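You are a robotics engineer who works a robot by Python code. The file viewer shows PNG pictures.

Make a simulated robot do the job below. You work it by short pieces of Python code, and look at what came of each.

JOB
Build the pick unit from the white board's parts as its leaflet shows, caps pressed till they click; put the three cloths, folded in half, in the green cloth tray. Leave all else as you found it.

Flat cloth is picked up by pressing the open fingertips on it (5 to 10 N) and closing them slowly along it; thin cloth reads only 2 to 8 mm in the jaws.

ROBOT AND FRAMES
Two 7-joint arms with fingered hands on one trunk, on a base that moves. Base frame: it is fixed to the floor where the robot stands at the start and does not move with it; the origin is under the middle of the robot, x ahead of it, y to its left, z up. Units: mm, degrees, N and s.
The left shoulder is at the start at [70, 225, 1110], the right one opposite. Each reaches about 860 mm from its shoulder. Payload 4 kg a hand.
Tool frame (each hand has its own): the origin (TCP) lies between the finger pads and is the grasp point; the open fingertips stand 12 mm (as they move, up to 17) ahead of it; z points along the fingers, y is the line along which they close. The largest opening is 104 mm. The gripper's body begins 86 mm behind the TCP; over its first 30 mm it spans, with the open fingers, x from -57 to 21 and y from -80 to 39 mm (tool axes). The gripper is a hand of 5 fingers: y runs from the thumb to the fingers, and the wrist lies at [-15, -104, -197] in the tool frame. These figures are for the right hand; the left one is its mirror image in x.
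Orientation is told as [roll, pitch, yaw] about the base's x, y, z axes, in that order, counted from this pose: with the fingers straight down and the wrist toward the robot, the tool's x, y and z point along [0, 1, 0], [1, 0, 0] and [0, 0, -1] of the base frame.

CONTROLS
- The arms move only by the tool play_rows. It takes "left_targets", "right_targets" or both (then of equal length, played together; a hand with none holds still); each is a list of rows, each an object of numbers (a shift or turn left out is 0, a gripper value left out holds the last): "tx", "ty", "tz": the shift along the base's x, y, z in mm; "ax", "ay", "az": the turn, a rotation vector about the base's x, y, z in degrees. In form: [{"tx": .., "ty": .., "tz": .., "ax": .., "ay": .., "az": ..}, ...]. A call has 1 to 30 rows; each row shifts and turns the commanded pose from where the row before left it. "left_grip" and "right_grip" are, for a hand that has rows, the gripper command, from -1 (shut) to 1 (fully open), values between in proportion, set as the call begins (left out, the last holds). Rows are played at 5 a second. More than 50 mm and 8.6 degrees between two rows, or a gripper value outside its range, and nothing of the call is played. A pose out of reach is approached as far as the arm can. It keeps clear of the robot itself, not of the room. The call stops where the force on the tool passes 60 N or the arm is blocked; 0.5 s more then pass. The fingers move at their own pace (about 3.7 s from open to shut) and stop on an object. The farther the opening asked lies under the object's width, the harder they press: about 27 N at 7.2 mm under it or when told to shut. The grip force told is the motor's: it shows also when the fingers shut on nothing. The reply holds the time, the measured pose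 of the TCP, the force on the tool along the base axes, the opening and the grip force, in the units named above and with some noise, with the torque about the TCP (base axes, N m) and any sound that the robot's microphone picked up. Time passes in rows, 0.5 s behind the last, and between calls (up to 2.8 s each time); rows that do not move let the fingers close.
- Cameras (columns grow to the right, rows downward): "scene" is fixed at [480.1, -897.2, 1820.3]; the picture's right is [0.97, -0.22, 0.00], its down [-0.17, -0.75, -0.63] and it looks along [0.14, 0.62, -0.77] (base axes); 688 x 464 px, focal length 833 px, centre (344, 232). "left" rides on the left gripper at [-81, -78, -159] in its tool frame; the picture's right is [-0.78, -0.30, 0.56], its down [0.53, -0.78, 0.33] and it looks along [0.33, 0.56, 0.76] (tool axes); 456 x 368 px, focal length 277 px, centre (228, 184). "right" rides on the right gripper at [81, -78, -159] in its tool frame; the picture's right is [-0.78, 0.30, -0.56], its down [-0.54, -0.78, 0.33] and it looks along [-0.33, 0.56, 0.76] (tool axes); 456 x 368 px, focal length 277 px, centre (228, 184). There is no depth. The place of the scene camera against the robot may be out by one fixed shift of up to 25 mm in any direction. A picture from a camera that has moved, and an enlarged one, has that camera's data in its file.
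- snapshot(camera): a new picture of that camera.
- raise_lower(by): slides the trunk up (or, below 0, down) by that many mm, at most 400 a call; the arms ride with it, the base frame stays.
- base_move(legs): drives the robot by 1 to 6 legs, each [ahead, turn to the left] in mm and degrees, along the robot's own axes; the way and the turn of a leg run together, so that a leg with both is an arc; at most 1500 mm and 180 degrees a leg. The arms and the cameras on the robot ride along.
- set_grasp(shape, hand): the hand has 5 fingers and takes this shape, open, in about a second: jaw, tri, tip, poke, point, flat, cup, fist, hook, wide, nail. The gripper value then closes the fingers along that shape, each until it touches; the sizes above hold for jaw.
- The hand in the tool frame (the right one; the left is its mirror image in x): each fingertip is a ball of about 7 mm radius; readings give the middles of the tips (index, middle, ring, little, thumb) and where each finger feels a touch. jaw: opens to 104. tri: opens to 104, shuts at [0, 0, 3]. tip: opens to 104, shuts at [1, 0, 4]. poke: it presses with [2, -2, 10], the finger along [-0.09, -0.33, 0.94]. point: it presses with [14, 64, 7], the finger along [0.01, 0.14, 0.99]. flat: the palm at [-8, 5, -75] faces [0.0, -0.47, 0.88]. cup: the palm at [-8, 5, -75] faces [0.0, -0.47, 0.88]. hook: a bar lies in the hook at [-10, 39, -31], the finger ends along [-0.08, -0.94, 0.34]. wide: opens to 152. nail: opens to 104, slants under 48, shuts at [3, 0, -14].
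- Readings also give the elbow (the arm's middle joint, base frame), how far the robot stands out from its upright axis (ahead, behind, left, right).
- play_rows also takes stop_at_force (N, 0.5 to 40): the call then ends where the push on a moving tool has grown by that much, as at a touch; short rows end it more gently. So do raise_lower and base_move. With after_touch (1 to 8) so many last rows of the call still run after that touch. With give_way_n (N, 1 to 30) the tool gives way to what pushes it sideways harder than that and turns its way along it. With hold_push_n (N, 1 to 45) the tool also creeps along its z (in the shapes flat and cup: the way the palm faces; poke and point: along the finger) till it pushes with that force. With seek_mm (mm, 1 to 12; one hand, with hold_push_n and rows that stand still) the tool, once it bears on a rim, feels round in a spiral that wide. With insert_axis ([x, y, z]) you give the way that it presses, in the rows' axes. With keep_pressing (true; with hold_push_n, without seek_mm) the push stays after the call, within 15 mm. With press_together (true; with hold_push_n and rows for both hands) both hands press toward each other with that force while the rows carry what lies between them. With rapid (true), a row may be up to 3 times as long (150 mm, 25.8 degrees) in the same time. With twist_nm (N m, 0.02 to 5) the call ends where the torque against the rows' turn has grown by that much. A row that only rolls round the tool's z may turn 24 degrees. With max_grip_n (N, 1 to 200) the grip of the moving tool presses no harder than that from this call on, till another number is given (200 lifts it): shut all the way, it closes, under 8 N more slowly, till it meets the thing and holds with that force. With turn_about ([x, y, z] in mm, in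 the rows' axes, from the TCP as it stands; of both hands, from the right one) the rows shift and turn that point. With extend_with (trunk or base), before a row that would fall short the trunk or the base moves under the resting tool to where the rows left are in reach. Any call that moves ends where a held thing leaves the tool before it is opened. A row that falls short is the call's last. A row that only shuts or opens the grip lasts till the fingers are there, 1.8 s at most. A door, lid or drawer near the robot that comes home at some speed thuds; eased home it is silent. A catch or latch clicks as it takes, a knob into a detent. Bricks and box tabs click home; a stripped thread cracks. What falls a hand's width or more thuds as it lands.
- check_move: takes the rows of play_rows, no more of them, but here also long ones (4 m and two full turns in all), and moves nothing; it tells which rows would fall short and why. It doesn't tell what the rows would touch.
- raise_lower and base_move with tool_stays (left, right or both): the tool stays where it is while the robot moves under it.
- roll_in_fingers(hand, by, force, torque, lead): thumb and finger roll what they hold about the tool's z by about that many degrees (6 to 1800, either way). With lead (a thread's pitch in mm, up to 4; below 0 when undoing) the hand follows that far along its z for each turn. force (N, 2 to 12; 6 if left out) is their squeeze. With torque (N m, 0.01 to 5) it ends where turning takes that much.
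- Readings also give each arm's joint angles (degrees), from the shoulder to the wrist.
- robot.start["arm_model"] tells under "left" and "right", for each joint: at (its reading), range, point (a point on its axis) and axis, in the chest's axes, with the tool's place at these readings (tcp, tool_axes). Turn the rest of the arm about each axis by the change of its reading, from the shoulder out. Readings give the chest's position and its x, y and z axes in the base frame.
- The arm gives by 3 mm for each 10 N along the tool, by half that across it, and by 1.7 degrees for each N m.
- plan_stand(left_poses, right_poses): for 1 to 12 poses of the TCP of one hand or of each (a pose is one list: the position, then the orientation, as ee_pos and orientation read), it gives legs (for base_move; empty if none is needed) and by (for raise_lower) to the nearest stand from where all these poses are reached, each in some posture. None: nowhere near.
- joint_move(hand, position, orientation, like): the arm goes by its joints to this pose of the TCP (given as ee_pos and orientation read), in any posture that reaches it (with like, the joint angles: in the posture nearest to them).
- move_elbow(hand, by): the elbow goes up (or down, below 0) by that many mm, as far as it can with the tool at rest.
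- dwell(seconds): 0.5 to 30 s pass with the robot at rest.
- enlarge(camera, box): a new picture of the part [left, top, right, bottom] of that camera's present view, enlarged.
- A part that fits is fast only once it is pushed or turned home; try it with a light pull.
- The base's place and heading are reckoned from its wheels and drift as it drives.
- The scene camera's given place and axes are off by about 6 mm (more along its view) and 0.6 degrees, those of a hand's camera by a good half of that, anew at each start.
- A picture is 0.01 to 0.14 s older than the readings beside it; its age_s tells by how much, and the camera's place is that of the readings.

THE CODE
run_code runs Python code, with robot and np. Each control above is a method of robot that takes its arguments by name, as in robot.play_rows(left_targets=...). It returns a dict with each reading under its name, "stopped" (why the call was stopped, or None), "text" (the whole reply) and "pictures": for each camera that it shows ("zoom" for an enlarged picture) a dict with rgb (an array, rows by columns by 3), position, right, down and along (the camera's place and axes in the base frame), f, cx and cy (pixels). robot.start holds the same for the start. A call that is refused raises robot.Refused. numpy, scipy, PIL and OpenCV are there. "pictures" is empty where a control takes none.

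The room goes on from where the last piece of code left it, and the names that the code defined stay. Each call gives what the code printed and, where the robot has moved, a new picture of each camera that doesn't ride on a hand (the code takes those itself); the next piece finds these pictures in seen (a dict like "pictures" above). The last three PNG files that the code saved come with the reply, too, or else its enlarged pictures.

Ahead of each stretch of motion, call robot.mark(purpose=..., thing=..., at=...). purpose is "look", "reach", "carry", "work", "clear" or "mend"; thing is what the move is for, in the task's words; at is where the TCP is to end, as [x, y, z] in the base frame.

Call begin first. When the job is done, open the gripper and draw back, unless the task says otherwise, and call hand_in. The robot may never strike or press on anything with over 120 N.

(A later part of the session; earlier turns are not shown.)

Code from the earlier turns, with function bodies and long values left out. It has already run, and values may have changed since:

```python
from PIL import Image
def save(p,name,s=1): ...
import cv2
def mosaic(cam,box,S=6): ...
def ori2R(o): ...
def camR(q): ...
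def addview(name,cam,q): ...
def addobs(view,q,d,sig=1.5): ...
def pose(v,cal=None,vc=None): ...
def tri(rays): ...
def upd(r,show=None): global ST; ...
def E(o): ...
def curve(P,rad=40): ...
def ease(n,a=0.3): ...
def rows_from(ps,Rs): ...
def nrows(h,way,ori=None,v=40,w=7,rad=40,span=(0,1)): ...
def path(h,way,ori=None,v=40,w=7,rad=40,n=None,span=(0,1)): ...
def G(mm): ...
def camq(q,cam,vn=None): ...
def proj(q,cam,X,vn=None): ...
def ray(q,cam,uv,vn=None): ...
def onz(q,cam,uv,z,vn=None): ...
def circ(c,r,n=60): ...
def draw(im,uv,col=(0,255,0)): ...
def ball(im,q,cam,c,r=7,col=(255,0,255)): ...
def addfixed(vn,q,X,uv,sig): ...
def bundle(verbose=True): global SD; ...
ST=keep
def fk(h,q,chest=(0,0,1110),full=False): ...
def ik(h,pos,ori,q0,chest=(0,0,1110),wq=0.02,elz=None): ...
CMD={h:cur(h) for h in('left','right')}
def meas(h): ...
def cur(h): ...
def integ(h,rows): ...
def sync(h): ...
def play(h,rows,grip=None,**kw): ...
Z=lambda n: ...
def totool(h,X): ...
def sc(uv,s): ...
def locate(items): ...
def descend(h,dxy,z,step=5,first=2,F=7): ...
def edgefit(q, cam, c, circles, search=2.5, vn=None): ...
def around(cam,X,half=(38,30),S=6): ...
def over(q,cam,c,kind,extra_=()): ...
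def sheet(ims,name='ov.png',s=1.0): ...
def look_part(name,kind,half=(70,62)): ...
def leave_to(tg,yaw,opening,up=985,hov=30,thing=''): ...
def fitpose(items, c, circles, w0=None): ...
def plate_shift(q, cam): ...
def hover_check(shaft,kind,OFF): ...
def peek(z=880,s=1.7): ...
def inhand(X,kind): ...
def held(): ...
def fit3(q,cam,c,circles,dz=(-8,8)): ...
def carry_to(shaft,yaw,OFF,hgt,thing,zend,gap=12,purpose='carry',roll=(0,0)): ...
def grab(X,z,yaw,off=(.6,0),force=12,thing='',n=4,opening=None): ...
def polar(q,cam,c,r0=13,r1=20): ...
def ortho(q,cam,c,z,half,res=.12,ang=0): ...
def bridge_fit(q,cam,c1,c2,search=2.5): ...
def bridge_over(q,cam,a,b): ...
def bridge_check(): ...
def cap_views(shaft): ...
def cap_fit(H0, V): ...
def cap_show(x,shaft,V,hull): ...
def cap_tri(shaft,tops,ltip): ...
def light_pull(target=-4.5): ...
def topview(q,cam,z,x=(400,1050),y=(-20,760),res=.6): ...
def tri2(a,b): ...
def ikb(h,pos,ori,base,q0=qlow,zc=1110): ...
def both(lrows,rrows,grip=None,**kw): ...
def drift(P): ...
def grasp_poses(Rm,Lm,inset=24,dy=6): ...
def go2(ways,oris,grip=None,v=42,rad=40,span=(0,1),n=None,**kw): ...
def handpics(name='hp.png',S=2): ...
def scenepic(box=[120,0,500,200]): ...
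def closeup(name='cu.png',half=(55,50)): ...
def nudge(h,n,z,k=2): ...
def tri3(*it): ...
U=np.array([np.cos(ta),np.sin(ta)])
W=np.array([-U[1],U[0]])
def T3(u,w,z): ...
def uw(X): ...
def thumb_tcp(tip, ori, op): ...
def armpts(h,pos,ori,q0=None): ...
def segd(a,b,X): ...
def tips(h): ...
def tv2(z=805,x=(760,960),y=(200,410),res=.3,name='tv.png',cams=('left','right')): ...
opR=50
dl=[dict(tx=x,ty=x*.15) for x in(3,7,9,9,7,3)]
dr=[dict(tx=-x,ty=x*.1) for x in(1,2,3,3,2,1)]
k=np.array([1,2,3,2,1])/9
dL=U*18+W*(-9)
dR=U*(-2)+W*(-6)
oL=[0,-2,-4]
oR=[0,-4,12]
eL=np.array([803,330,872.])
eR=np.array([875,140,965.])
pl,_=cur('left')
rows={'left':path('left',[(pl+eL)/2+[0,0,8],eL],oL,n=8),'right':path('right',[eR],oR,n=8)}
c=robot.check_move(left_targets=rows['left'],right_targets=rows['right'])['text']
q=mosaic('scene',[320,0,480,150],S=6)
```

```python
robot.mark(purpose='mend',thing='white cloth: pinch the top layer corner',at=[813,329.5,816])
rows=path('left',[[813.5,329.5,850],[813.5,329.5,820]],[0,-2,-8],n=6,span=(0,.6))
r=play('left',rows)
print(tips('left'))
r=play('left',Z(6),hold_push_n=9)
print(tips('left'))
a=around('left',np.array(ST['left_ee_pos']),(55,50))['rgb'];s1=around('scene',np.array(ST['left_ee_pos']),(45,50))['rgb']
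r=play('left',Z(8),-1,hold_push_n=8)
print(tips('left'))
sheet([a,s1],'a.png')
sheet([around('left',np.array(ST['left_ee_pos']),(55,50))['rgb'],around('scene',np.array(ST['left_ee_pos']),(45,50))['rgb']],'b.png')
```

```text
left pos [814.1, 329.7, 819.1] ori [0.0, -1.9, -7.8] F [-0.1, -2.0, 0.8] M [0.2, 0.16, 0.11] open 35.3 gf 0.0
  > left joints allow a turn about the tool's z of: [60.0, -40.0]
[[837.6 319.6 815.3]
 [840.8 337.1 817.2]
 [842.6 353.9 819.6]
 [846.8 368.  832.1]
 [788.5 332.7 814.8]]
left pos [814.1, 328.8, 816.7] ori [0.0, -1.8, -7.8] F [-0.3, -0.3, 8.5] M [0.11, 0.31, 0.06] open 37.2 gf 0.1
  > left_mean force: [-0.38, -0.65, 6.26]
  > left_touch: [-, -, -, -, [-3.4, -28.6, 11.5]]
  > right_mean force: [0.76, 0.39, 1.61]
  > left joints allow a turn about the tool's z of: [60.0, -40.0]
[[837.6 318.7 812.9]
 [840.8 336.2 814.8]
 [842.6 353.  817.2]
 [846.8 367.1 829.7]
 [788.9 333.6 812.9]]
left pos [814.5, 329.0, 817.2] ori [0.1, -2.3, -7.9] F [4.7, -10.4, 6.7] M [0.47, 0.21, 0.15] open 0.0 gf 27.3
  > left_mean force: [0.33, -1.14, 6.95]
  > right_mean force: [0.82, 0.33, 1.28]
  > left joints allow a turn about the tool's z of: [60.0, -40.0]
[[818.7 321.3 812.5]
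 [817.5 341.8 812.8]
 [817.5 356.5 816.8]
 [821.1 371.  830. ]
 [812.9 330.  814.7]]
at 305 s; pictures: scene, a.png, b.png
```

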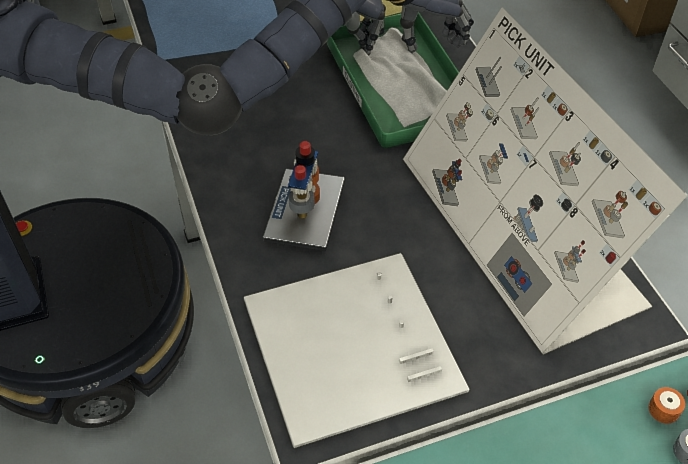

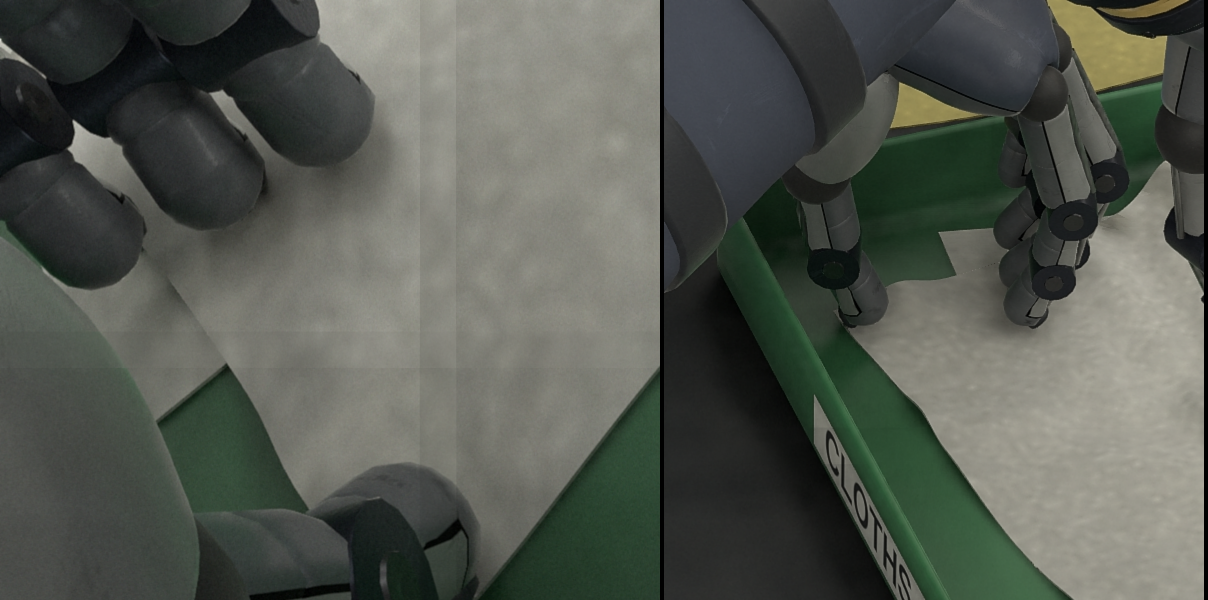

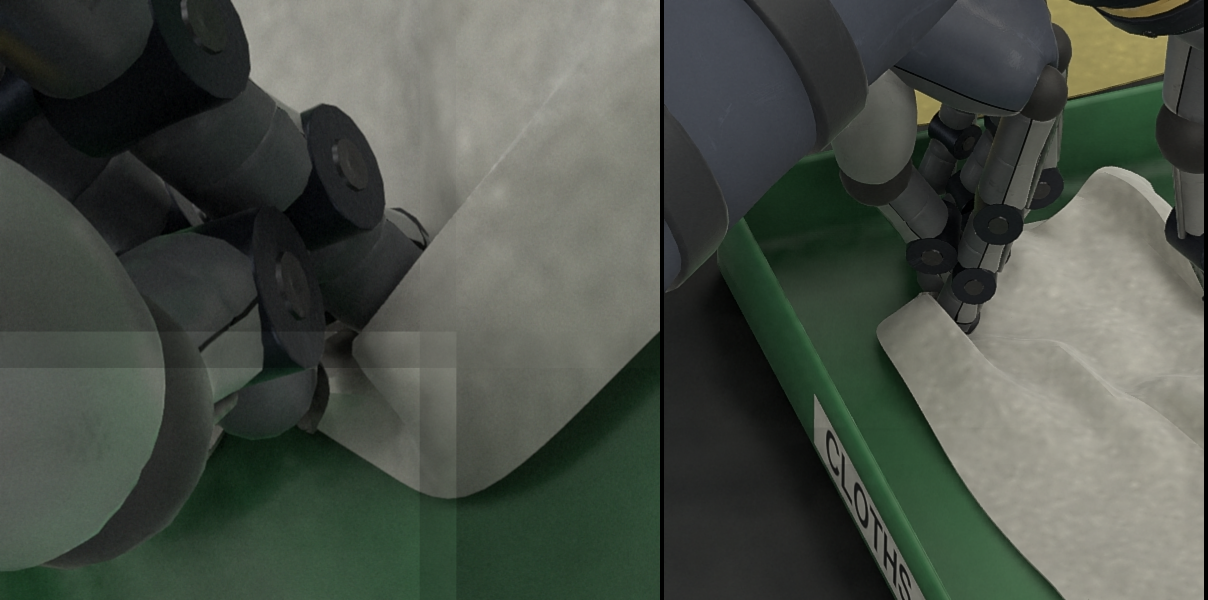

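```python
robot.mark(purpose='mend',thing='white cloth: lift the top layer corner',at=[820,328,868])
CMD['left']=(np.array([814,329,813.]),cur('left')[1])
r=play('left',[dict(tz=6),dict(tz=10),dict(tz=14,tx=2),dict(tz=15,tx=3),dict(tz=10,tx=2)])
print(tips('left'))
sheet([mosaic('left',[0,0,456,368],S=2)['rgb'],mosaic('scene',[320,0,480,123],S=6)['rgb']],'a.png')
sheet([around('left',np.array(ST['left_ee_pos']),(55,50))['rgb'],around('scene',np.array(ST['left_ee_pos']),(45,50))['rgb']],'b.png')
```

```text
left pos [820.9, 329.2, 866.1] ori [0.0, -1.9, -7.8] F [0.6, -1.2, -0.1] M [0.2, 0.01, 0.07] open 0.0 gf 3.3
  > left joints allow a turn about the tool's z of: [60.0, -40.0]
[[824.4 321.  861.2]
 [823.  340.2 862.7]
 [827.8 356.3 866.5]
 [831.5 369.8 878.5]
 [826.8 330.5 868.6]]
at 306 s; pictures: scene, a.png, b.png
```

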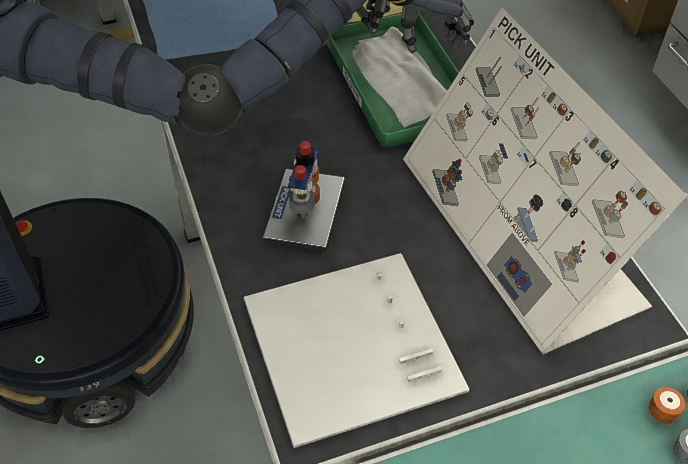

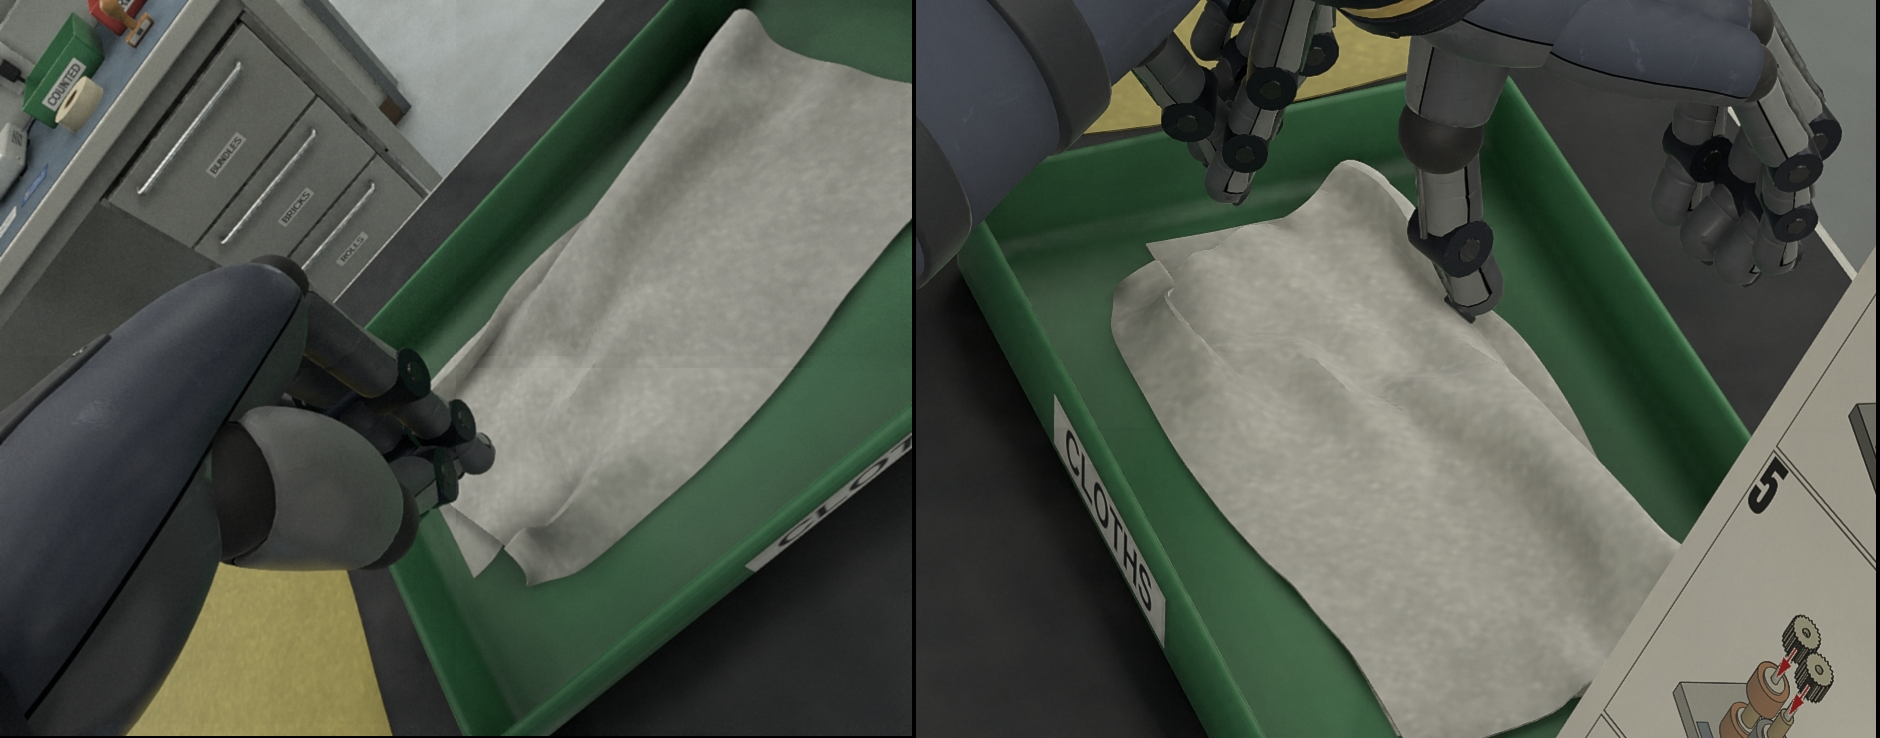

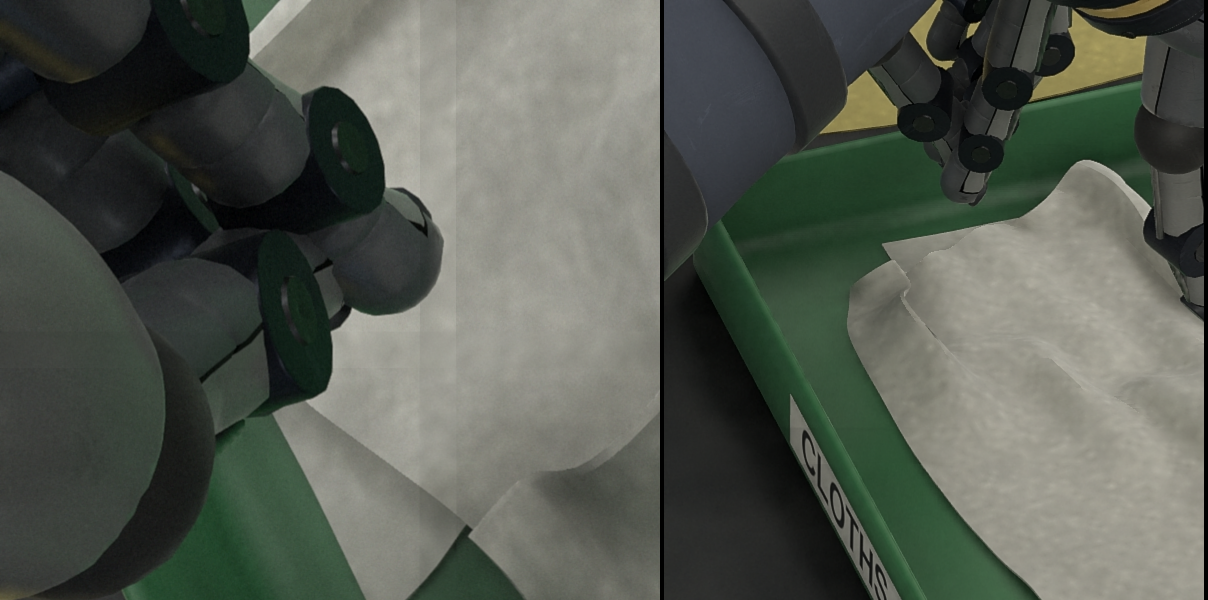

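```python
tv2(x=(740,980),y=(70,410),res=.55,cams=('left','right','scene'))
a=mosaic('left',[205,215,325,315],S=6);b=mosaic('scene',[345,25,405,80],S=6)
Image.fromarray(cv2.resize(a['rgb'],None,fx=1.5,fy=1.5,interpolation=cv2.INTER_CUBIC)).save('a.png')
Image.fromarray(cv2.resize(b['rgb'],None,fx=2.6,fy=2.6,interpolation=cv2.INTER_CUBIC)).save('b.png')
```

```text
at 306 s; pictures: tv.png, a.png, b.png
```

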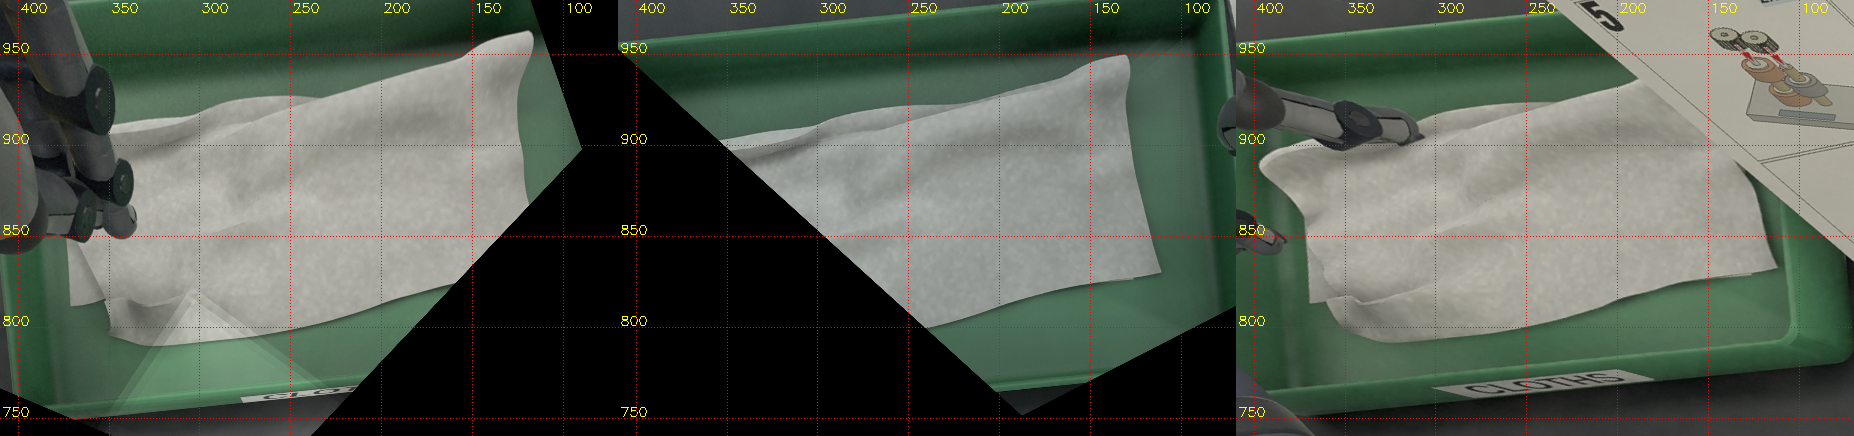

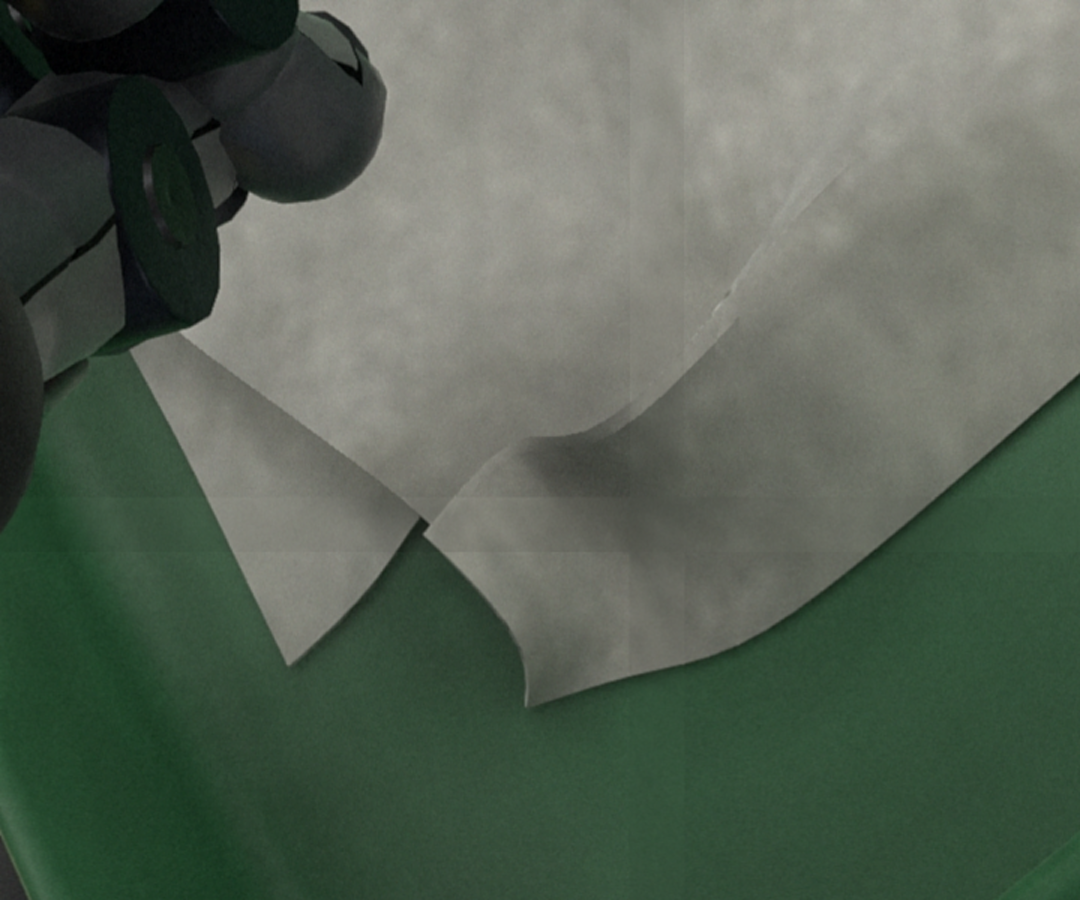

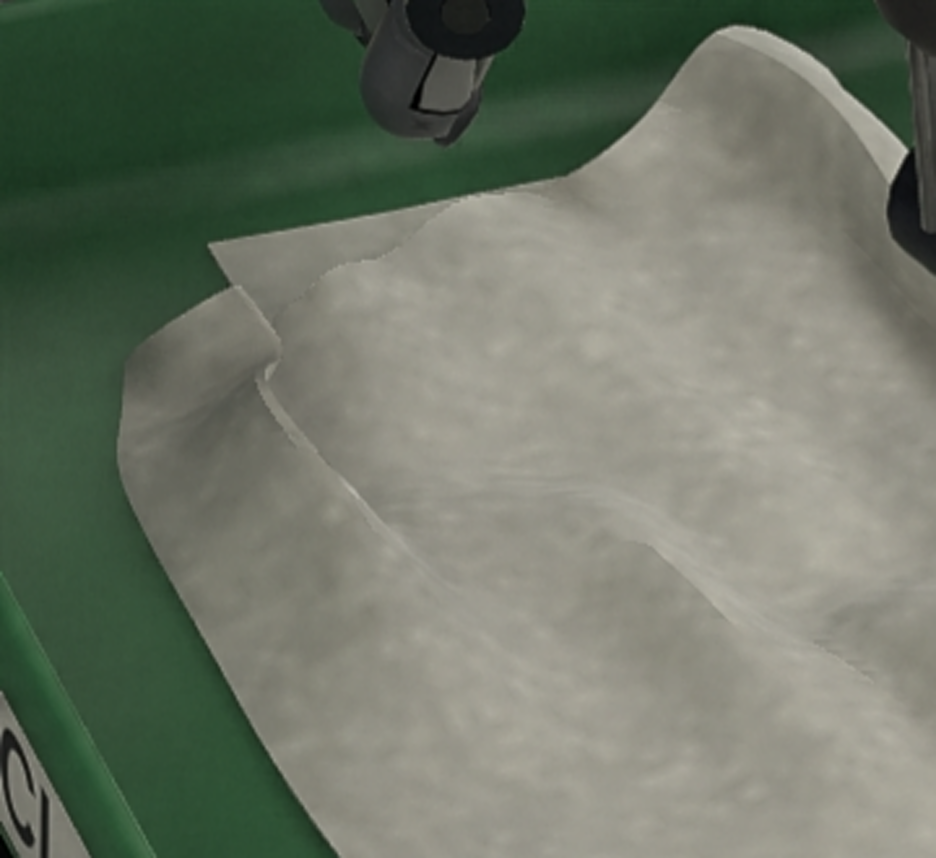

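```python
GP,ang=grasp_poses((552,402),(531,654));print(GP,ang)
pl,_=cur('left');pr,_=cur('right')
ways={'left':[pl+[-25,25,60],np.r_[GP['left'][0]+[60,-40],935],np.r_[GP['left'][0],900]],'right':[np.r_[GP['right'][0]+[70,-50],950],np.r_[GP['right'][0],900]]}
oris={h:[0,0,GP[h][1]] for h in ways}
for h in ways:
    q,e,P=armpts(h,np.r_[GP[h][0],813],oris[h]);print(h,np.round(q),round(e,2),P[3].round(),P[5].round())
robot.mark(purpose='reach',thing='blue cloth',at=[550,426,813])
r=go2(ways,oris,G(76),v=45,rad=60)
print(r['right_elbow'],r['left_elbow'],r['right_joint angles'],r['left_joint angles'])
handpics()
ims=[]
for c in('left','right','scene'):
    q=mosaic(c,[0,0,456,368],S=3) if c!='scene' else mosaic(c,[100,0,400,120],S=4)
    ims.append(topview(q,c,804,x=(380,720),y=(370,700),res=.52))
Image.fromarray(np.hstack(ims)).save('tv.png')
```

```text
{'right': (array([550.01, 425.92]), np.float64(10.763641690726175)), 'left': (array([532.99, 630.08]), np.float64(-1.2363583092738253))} 4.763641690726175
left [ 68.  72. -89. 134.  37. -63.  67.] 0.01 [ 248.  894. 1066.] [ 429.  647. 1010.]
right [  52.   14.  -75.  118.   20. -105.   77.] 0.01 [482.  98. 915.] [ 450.  392. 1010.]
left pos [533.5, 630.4, 900.0] ori [0.1, -0.4, -1.2] F [0.3, -1.3, -0.2] M [0.23, 0.15, 0.01] open 76.8 gf 0.0
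right pos [549.5, 426.4, 899.1] ori [-0.4, 0.2, 11.2] F [-0.4, 1.1, 0.3] M [-0.07, -0.17, -0.07] open 74.9 gf 0.0
  > left joints allow a turn about the tool's z of: [230.0, -100.0]
  > right joints allow a turn about the tool's z of: [100.0, -250.0]
[539.0, 99.0, 1047.0] [244.0, 897.0, 1086.0] [78.2, 14.6, -82.3, 120.5, 44.9, -103.7, 91.4] [75.1, 73.5, -77.0, 137.6, 54.1, -72.1, 60.7]
at 310 s; pictures: scene, hp.png, tv.png
```

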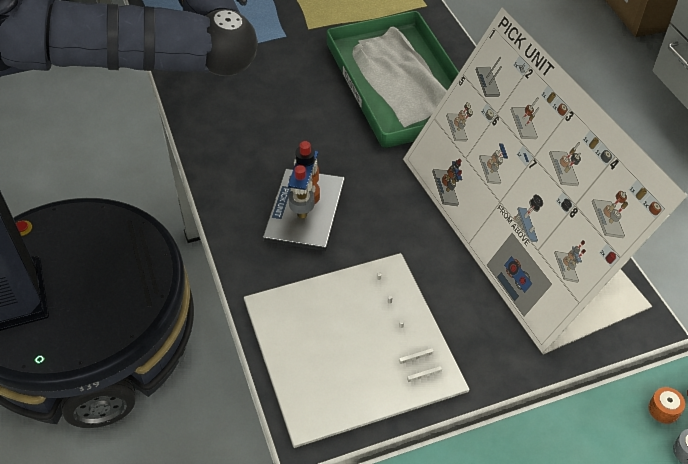

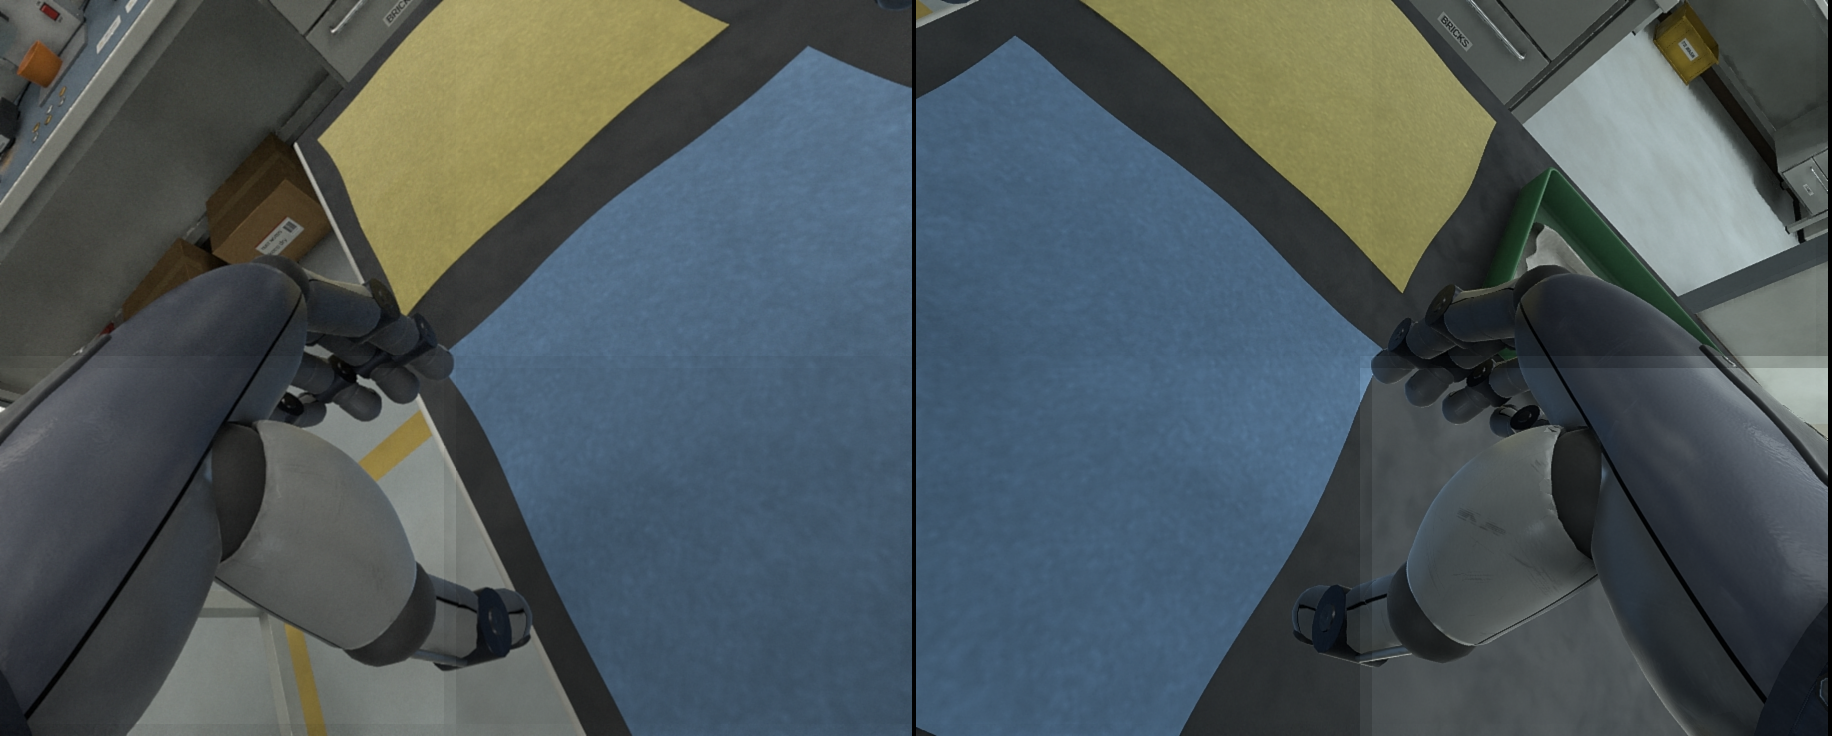

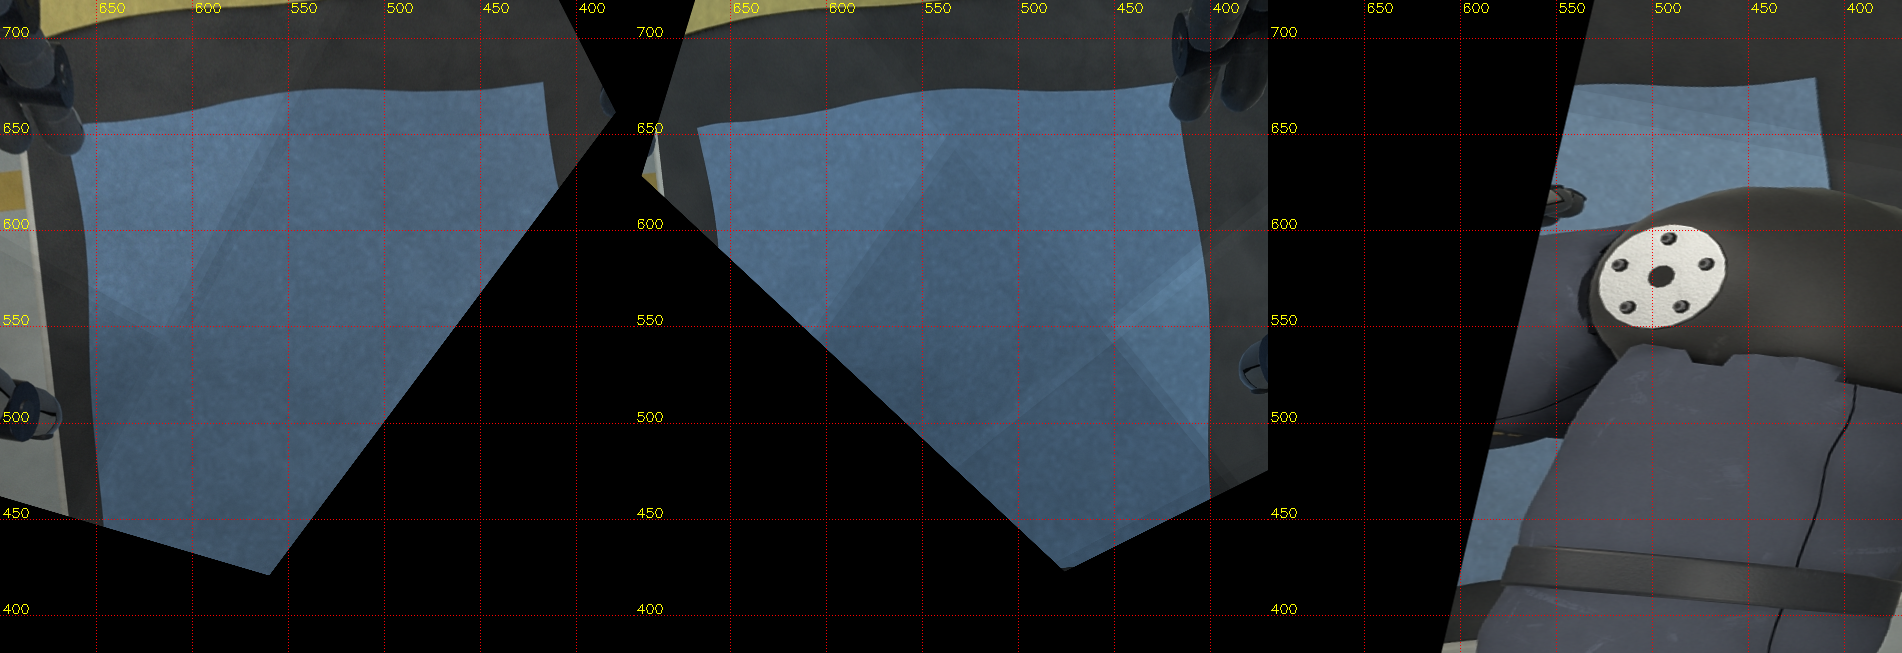

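```python
ims=[topview(mosaic(c,[0,0,456,368],S=3),c,804,x=(680,1010),y=(400,740),res=.5) for c in('left','right')]
Image.fromarray(np.hstack(ims)).save('tvy.png')
GP['right']=(np.array([551.,426.5]),GP['right'][1]);GP['left']=(np.array([532.5,630.]),GP['left'][1])
oris={'left':[0,-.5,GP['left'][1]],'right':[0,.2,GP['right'][1]]}
r=go2({h:[np.r_[GP[h][0],816.5]] for h in GP},oris,v=30)
M0={h:np.array(r[h+'_moment']) for h in GP};F0={h:np.array(r[h+'_ft_force']) for h in GP}
def bal():
    out={}
    for h in GP:
        dM=np.array(ST[h+'_moment'])-M0[h];dF=np.array(ST[h+'_ft_force'])-F0[h]
        a=np.radians(GP[h][1]);f=np.array([np.cos(a),np.sin(a),0]);l=np.array([-np.sin(a),np.cos(a),0])
        out[h]=(round(float(dF[2]),1),round(float(-(dM@l+.012*(dF@f))/dF[2]*1000)),round(float((dM@f-.012*(dF@l))/dF[2]*1000)))
    print('Fz, centre of load ahead/left:',out);return out
r=both(Z(7),Z(7),hold_push_n=9);bal()
print(tips('left'),tips('right'))
def ref(): return {c:mosaic(c,[0,0,456,368],S=3) for c in('left','right')}
Q0=ref()
closeup()
```

```text
left pos [531.8, 630.0, 816.6] ori [-0.4, -0.2, -1.3] F [-0.1, -0.9, 1.5] M [0.11, 0.16, 0.1] open 76.8 gf 0.0
right pos [551.3, 426.5, 816.8] ori [0.3, 0.5, 10.7] F [0.6, 1.2, 0.8] M [-0.15, 0.12, -0.08] open 74.9 gf 0.0
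  > left joints allow a turn about the tool's z of: [230.0, -100.0]
  > right joints allow a turn about the tool's z of: [80.0, -250.0]
left pos [531.9, 630.4, 811.6] ori [-0.2, -0.6, -1.2] F [0.5, 0.4, 8.8] M [0.21, 0.12, 0.09] open 75.6 gf 0.0
right pos [550.9, 426.9, 811.5] ori [0.2, -0.3, 10.7] F [0.5, 2.0, 8.3] M [-0.47, -0.2, -0.18] open 74.9 gf 0.2
  > left_mean force: [0.77, -0.56, 5.06]
  > right_mean force: [0.6, 2.07, 5.69]
  > left joints allow a turn about the tool's z of: [230.0, -100.0]
  > right joints allow a turn about the tool's z of: [80.0, -250.0]
Fz, centre of load ahead/left: {'right': (7.5, 34, -51), 'left': (7.3, 4, 12)}
[[576.8 623.8 808. ]
 [576.8 640.7 809.2]
 [577.3 657.6 811.3]
 [579.5 672.4 825.4]
 [486.7 631.3 808.1]] [[594.2 441.4 808.1]
 [597.6 423.7 808.2]
 [600.3 407.6 811.9]
 [600.8 393.6 824.8]
 [505.7 418.7 808.6]]
at 313 s; pictures: scene, tvy.png, cu.png
```

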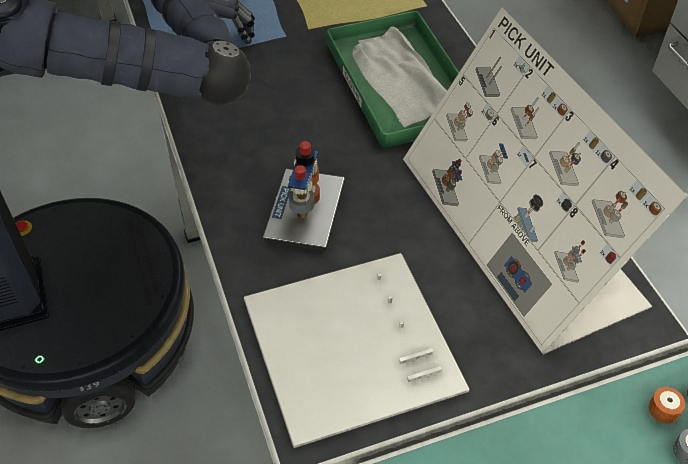

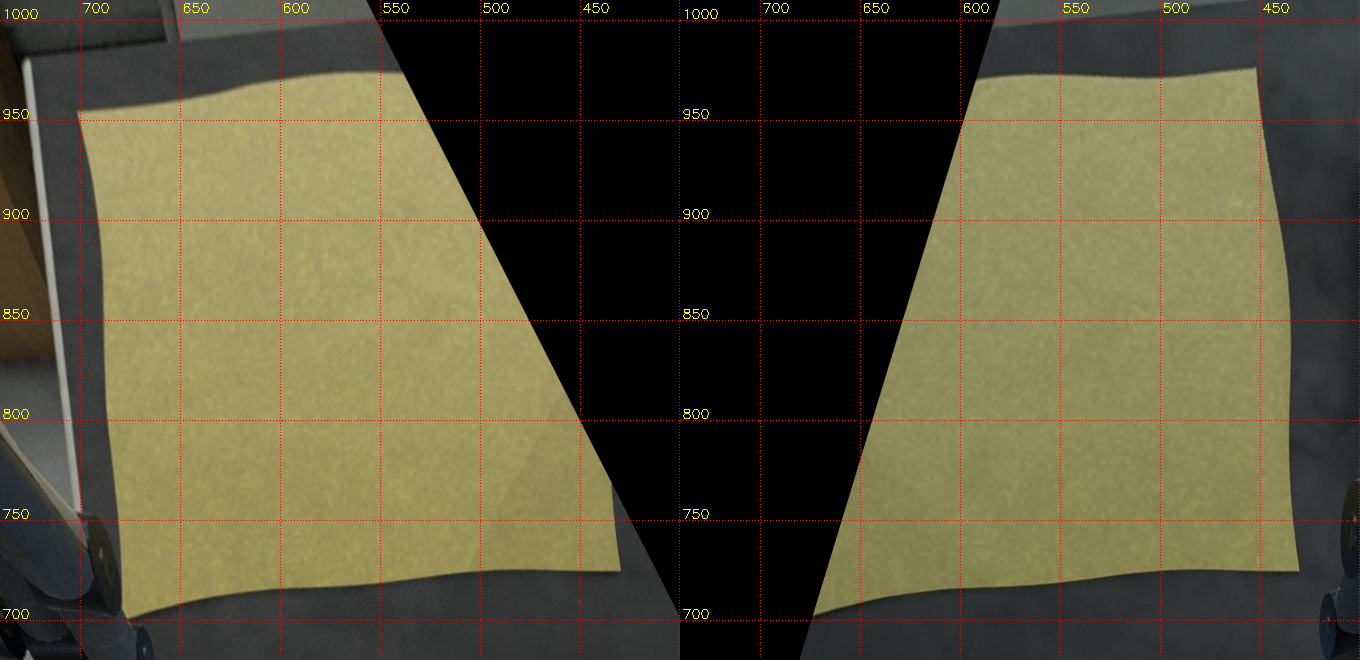

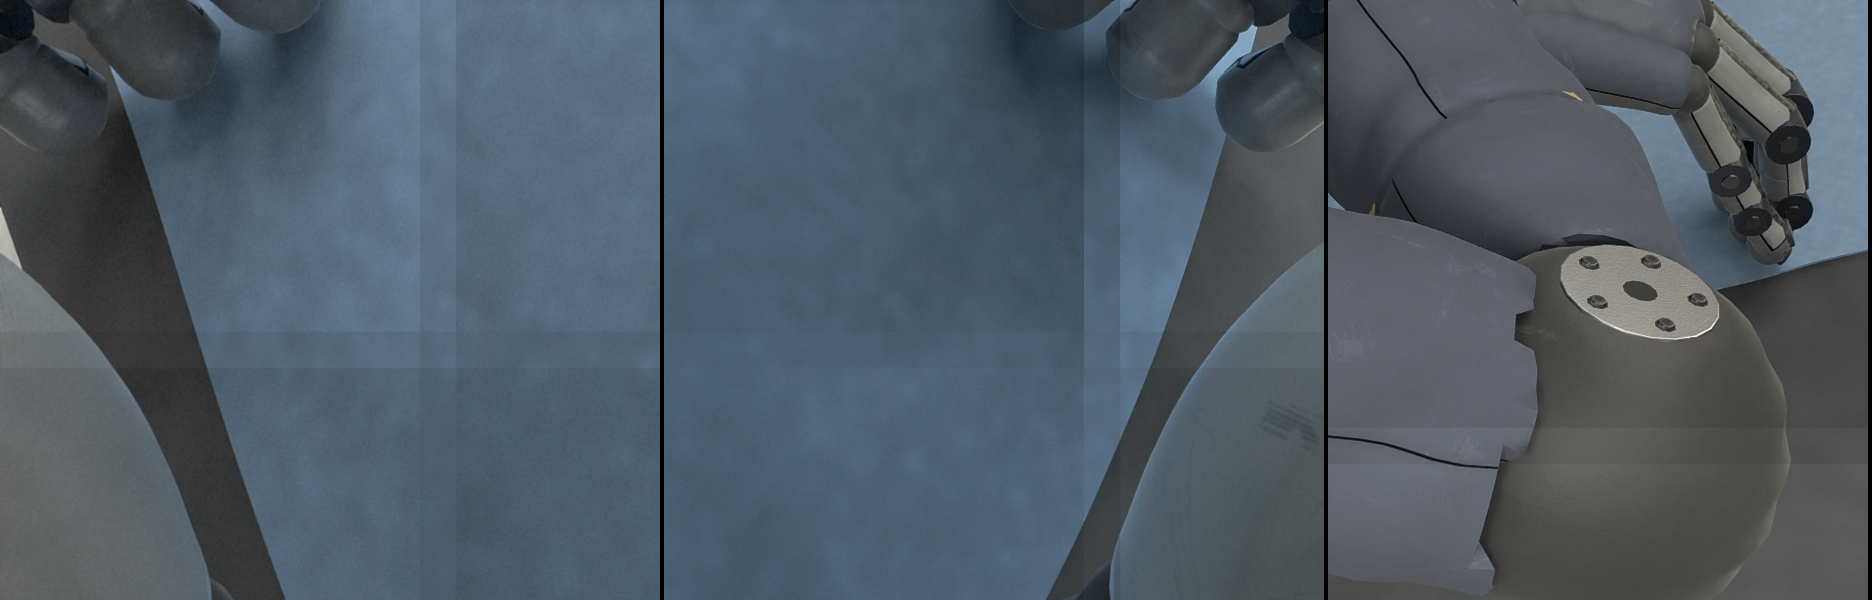

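```python
def tilt(h,deg):
    a=np.radians(GP[h][1]);return dict(ax=float(-np.sin(a)*deg),ay=float(np.cos(a)*deg))
robot.mark(purpose='work',thing='blue cloth: pinch up along its middle',at=[551,426,812])
r=both([tilt('left',-.1)]+Z(2),[tilt('right',-.6)]+Z(2),hold_push_n=9);bal()
r=both(Z(3),Z(3),G(62),hold_push_n=9);bal()
print(tips('left'),tips('right'))
Q1=ref()
def flow(Qa,Qb,c,P,half=14,rng=34):
    # shift of the cloth's texture near the base point P, from top views at table height
    res=.4;x=(P[0]-half-rng,P[0]+half+rng);y=(P[1]-half-14,P[1]+half+14)
    def tvv(q):
        nx=int((x[1]-x[0])/res);ny=int((y[1]-y[0])/res);v,u=np.mgrid[:nx,:ny]
        X=np.stack([x[1]-v*res,y[1]-u*res,0.*u+804],-1).reshape(-1,3)
        uv=proj(q,c,X).reshape(nx,ny,2).astype(np.float32)
        g=cv2.remap(q['rgb'].astype(np.float32).mean(2),uv[...,0],uv[...,1],cv2.INTER_LINEAR)
        return cv2.GaussianBlur(g,(0,0),1.2)/(cv2.GaussianBlur(g,(0,0),10)+1)
    A=tvv(Qa[c]);B=tvv(Qb[c]);i=int(rng/res);j=int(14/res);n=int(2*half/res)
    m=cv2.matchTemplate(B,A[i:i+n,j:j+n],cv2.TM_CCOEFF_NORMED);_,s,_,l=cv2.minMaxLoc(m)
    return (round((i-l[1])*res,1),round((j-l[0])*res,1),round(s,2))
for c,ys in(('left',(610,570)),('right',(446,486))):
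    for y in ys: print(c,y,[(x,flow(Q0,Q1,c,(x,y))) for x in((460,620) if c=='left' else (478,640))])
handpics()
```

```text
left pos [531.8, 629.9, 811.7] ori [-0.1, -0.6, -1.2] F [-1.6, 0.5, 10.9] M [0.15, 0.08, 0.08] open 72.6 gf 5.2
right pos [550.4, 426.6, 811.9] ori [0.3, -0.9, 10.5] F [-0.9, 1.3, 9.8] M [-0.39, 0.14, -0.1] open 75.2 gf 0.0
  > left_mean force: [0.24, 0.93, 10.13]
  > right_mean force: [-1.19, 1.39, 10.23]
  > left joints allow a turn about the tool's z of: [230.0, -100.0]
  > right joints allow a turn about the tool's z of: [80.0, -250.0]
Fz, centre of load ahead/left: {'right': (9.0, -5, -26), 'left': (9.4, 10, 3)}
left pos [535.1, 629.2, 811.9] ori [-0.4, -1.1, -1.3] F [2.9, 0.1, 10.8] M [-0.22, -0.35, 0.02] open 29.3 gf 0.7
right pos [552.5, 426.9, 811.5] ori [0.4, -1.1, 10.5] F [3.0, 1.6, 9.8] M [-0.23, -0.23, -0.06] open 35.7 gf 1.8
  > left_mean force: [2.79, -0.21, 9.8]
  > left_touch: [[-10.6, 26.2, 12.1], -, -, -, [-4.2, -21.9, 11.9]]
  > right_mean force: [0.54, 1.95, 8.72]
  > left joints allow a turn about the tool's z of: [230.0, -100.0]
  > right joints allow a turn about the tool's z of: [80.0, -250.0]
Fz, centre of load ahead/left: {'right': (9.0, 33, -16), 'left': (9.3, 52, -36)}
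[[558.5 622.7 808.1]
 [555.7 639.7 810. ]
 [551.3 657.4 811.6]
 [553.9 671.7 824. ]
 [516.8 630.1 809.5]] [[571.6 436.9 808.8]
 [586.  421.7 807.9]
 [578.7 404.9 811.5]
 [602.4 392.5 824.2]
 [535.4 423.5 809.6]]
left 610 [(460, (3.2, -0.8, 0.99)), (620, (-11.6, -1.2, 0.79))]
left 570 [(460, (31.6, 1.6, 0.48)), (620, (-11.2, -2.0, 0.49))]
right 446 [(478, (1.2, 0.0, 0.81)), (640, (-16.4, -1.6, 0.85))]
right 486 [(478, (3.2, 3.2, 0.22)), (640, (-11.2, -2.0, 0.88))]
at 316 s; pictures: scene, hp.png
```

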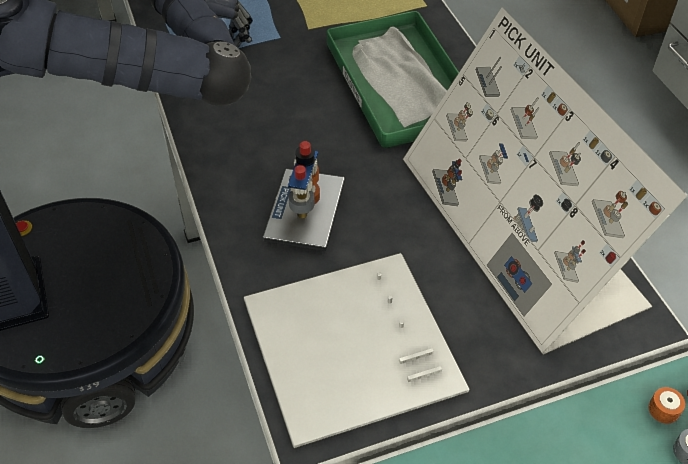

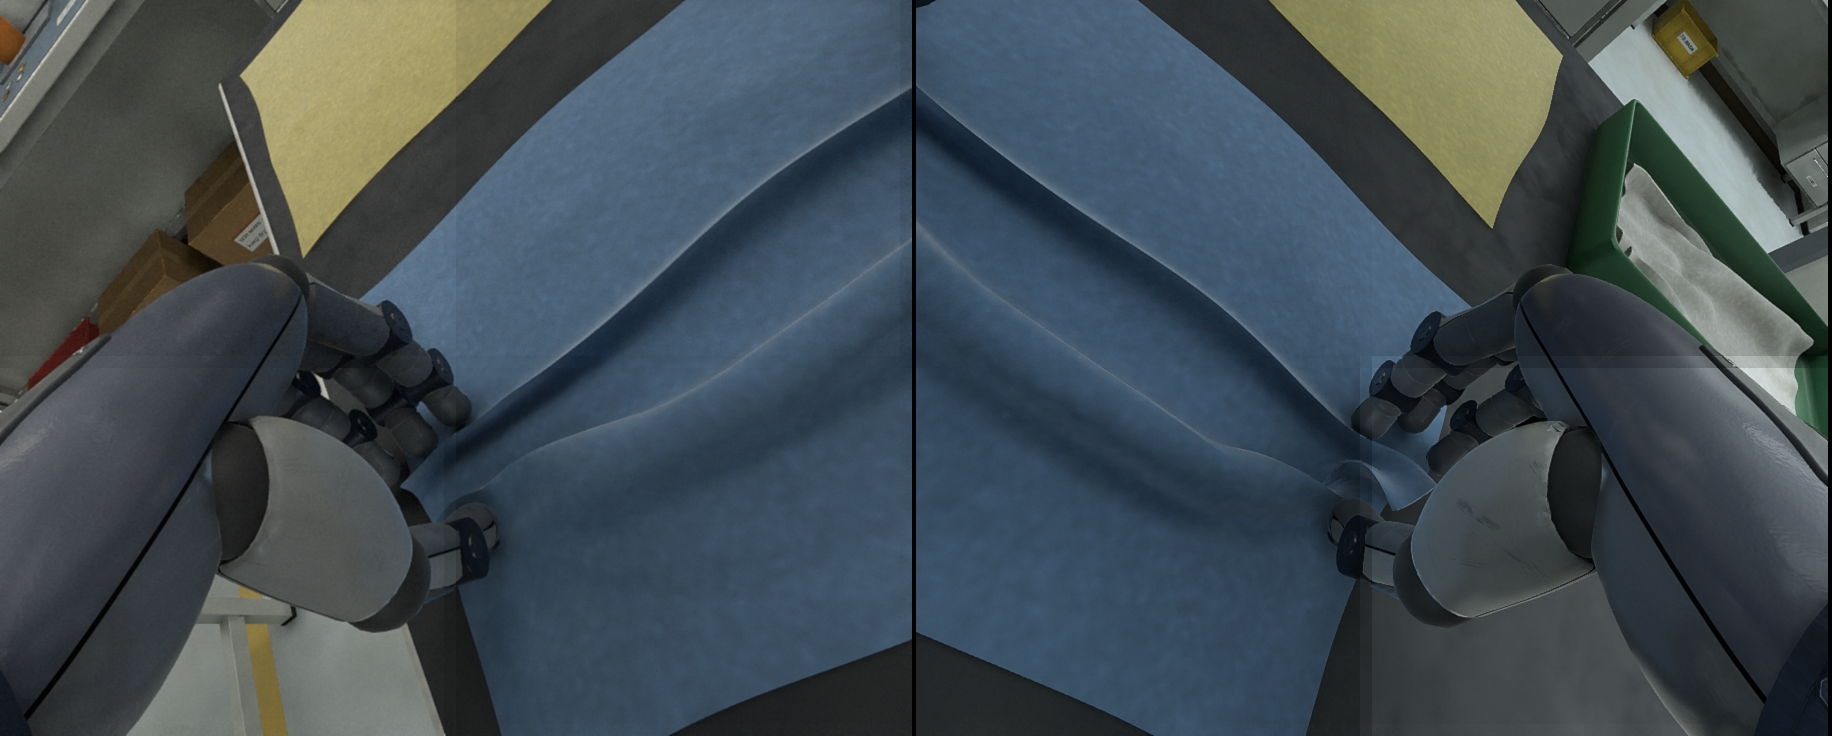

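```python
ims=[topview(Q1[c],c,804,x=(390,700),y=(380,690),res=.33) for c in('left','right')]
Image.fromarray((255*(np.hstack(ims)/255.)**.75).astype(np.uint8)).save('tv.png')
ims=[topview(Q0[c],c,804,x=(390,700),y=(380,690),res=.33) for c in('left','right')]
Image.fromarray((255*(np.hstack(ims)/255.)**.75).astype(np.uint8)).save('tv0.png')
closeup()
```

```text
at 316 s; pictures: tv.png, tv0.png, cu.png
```

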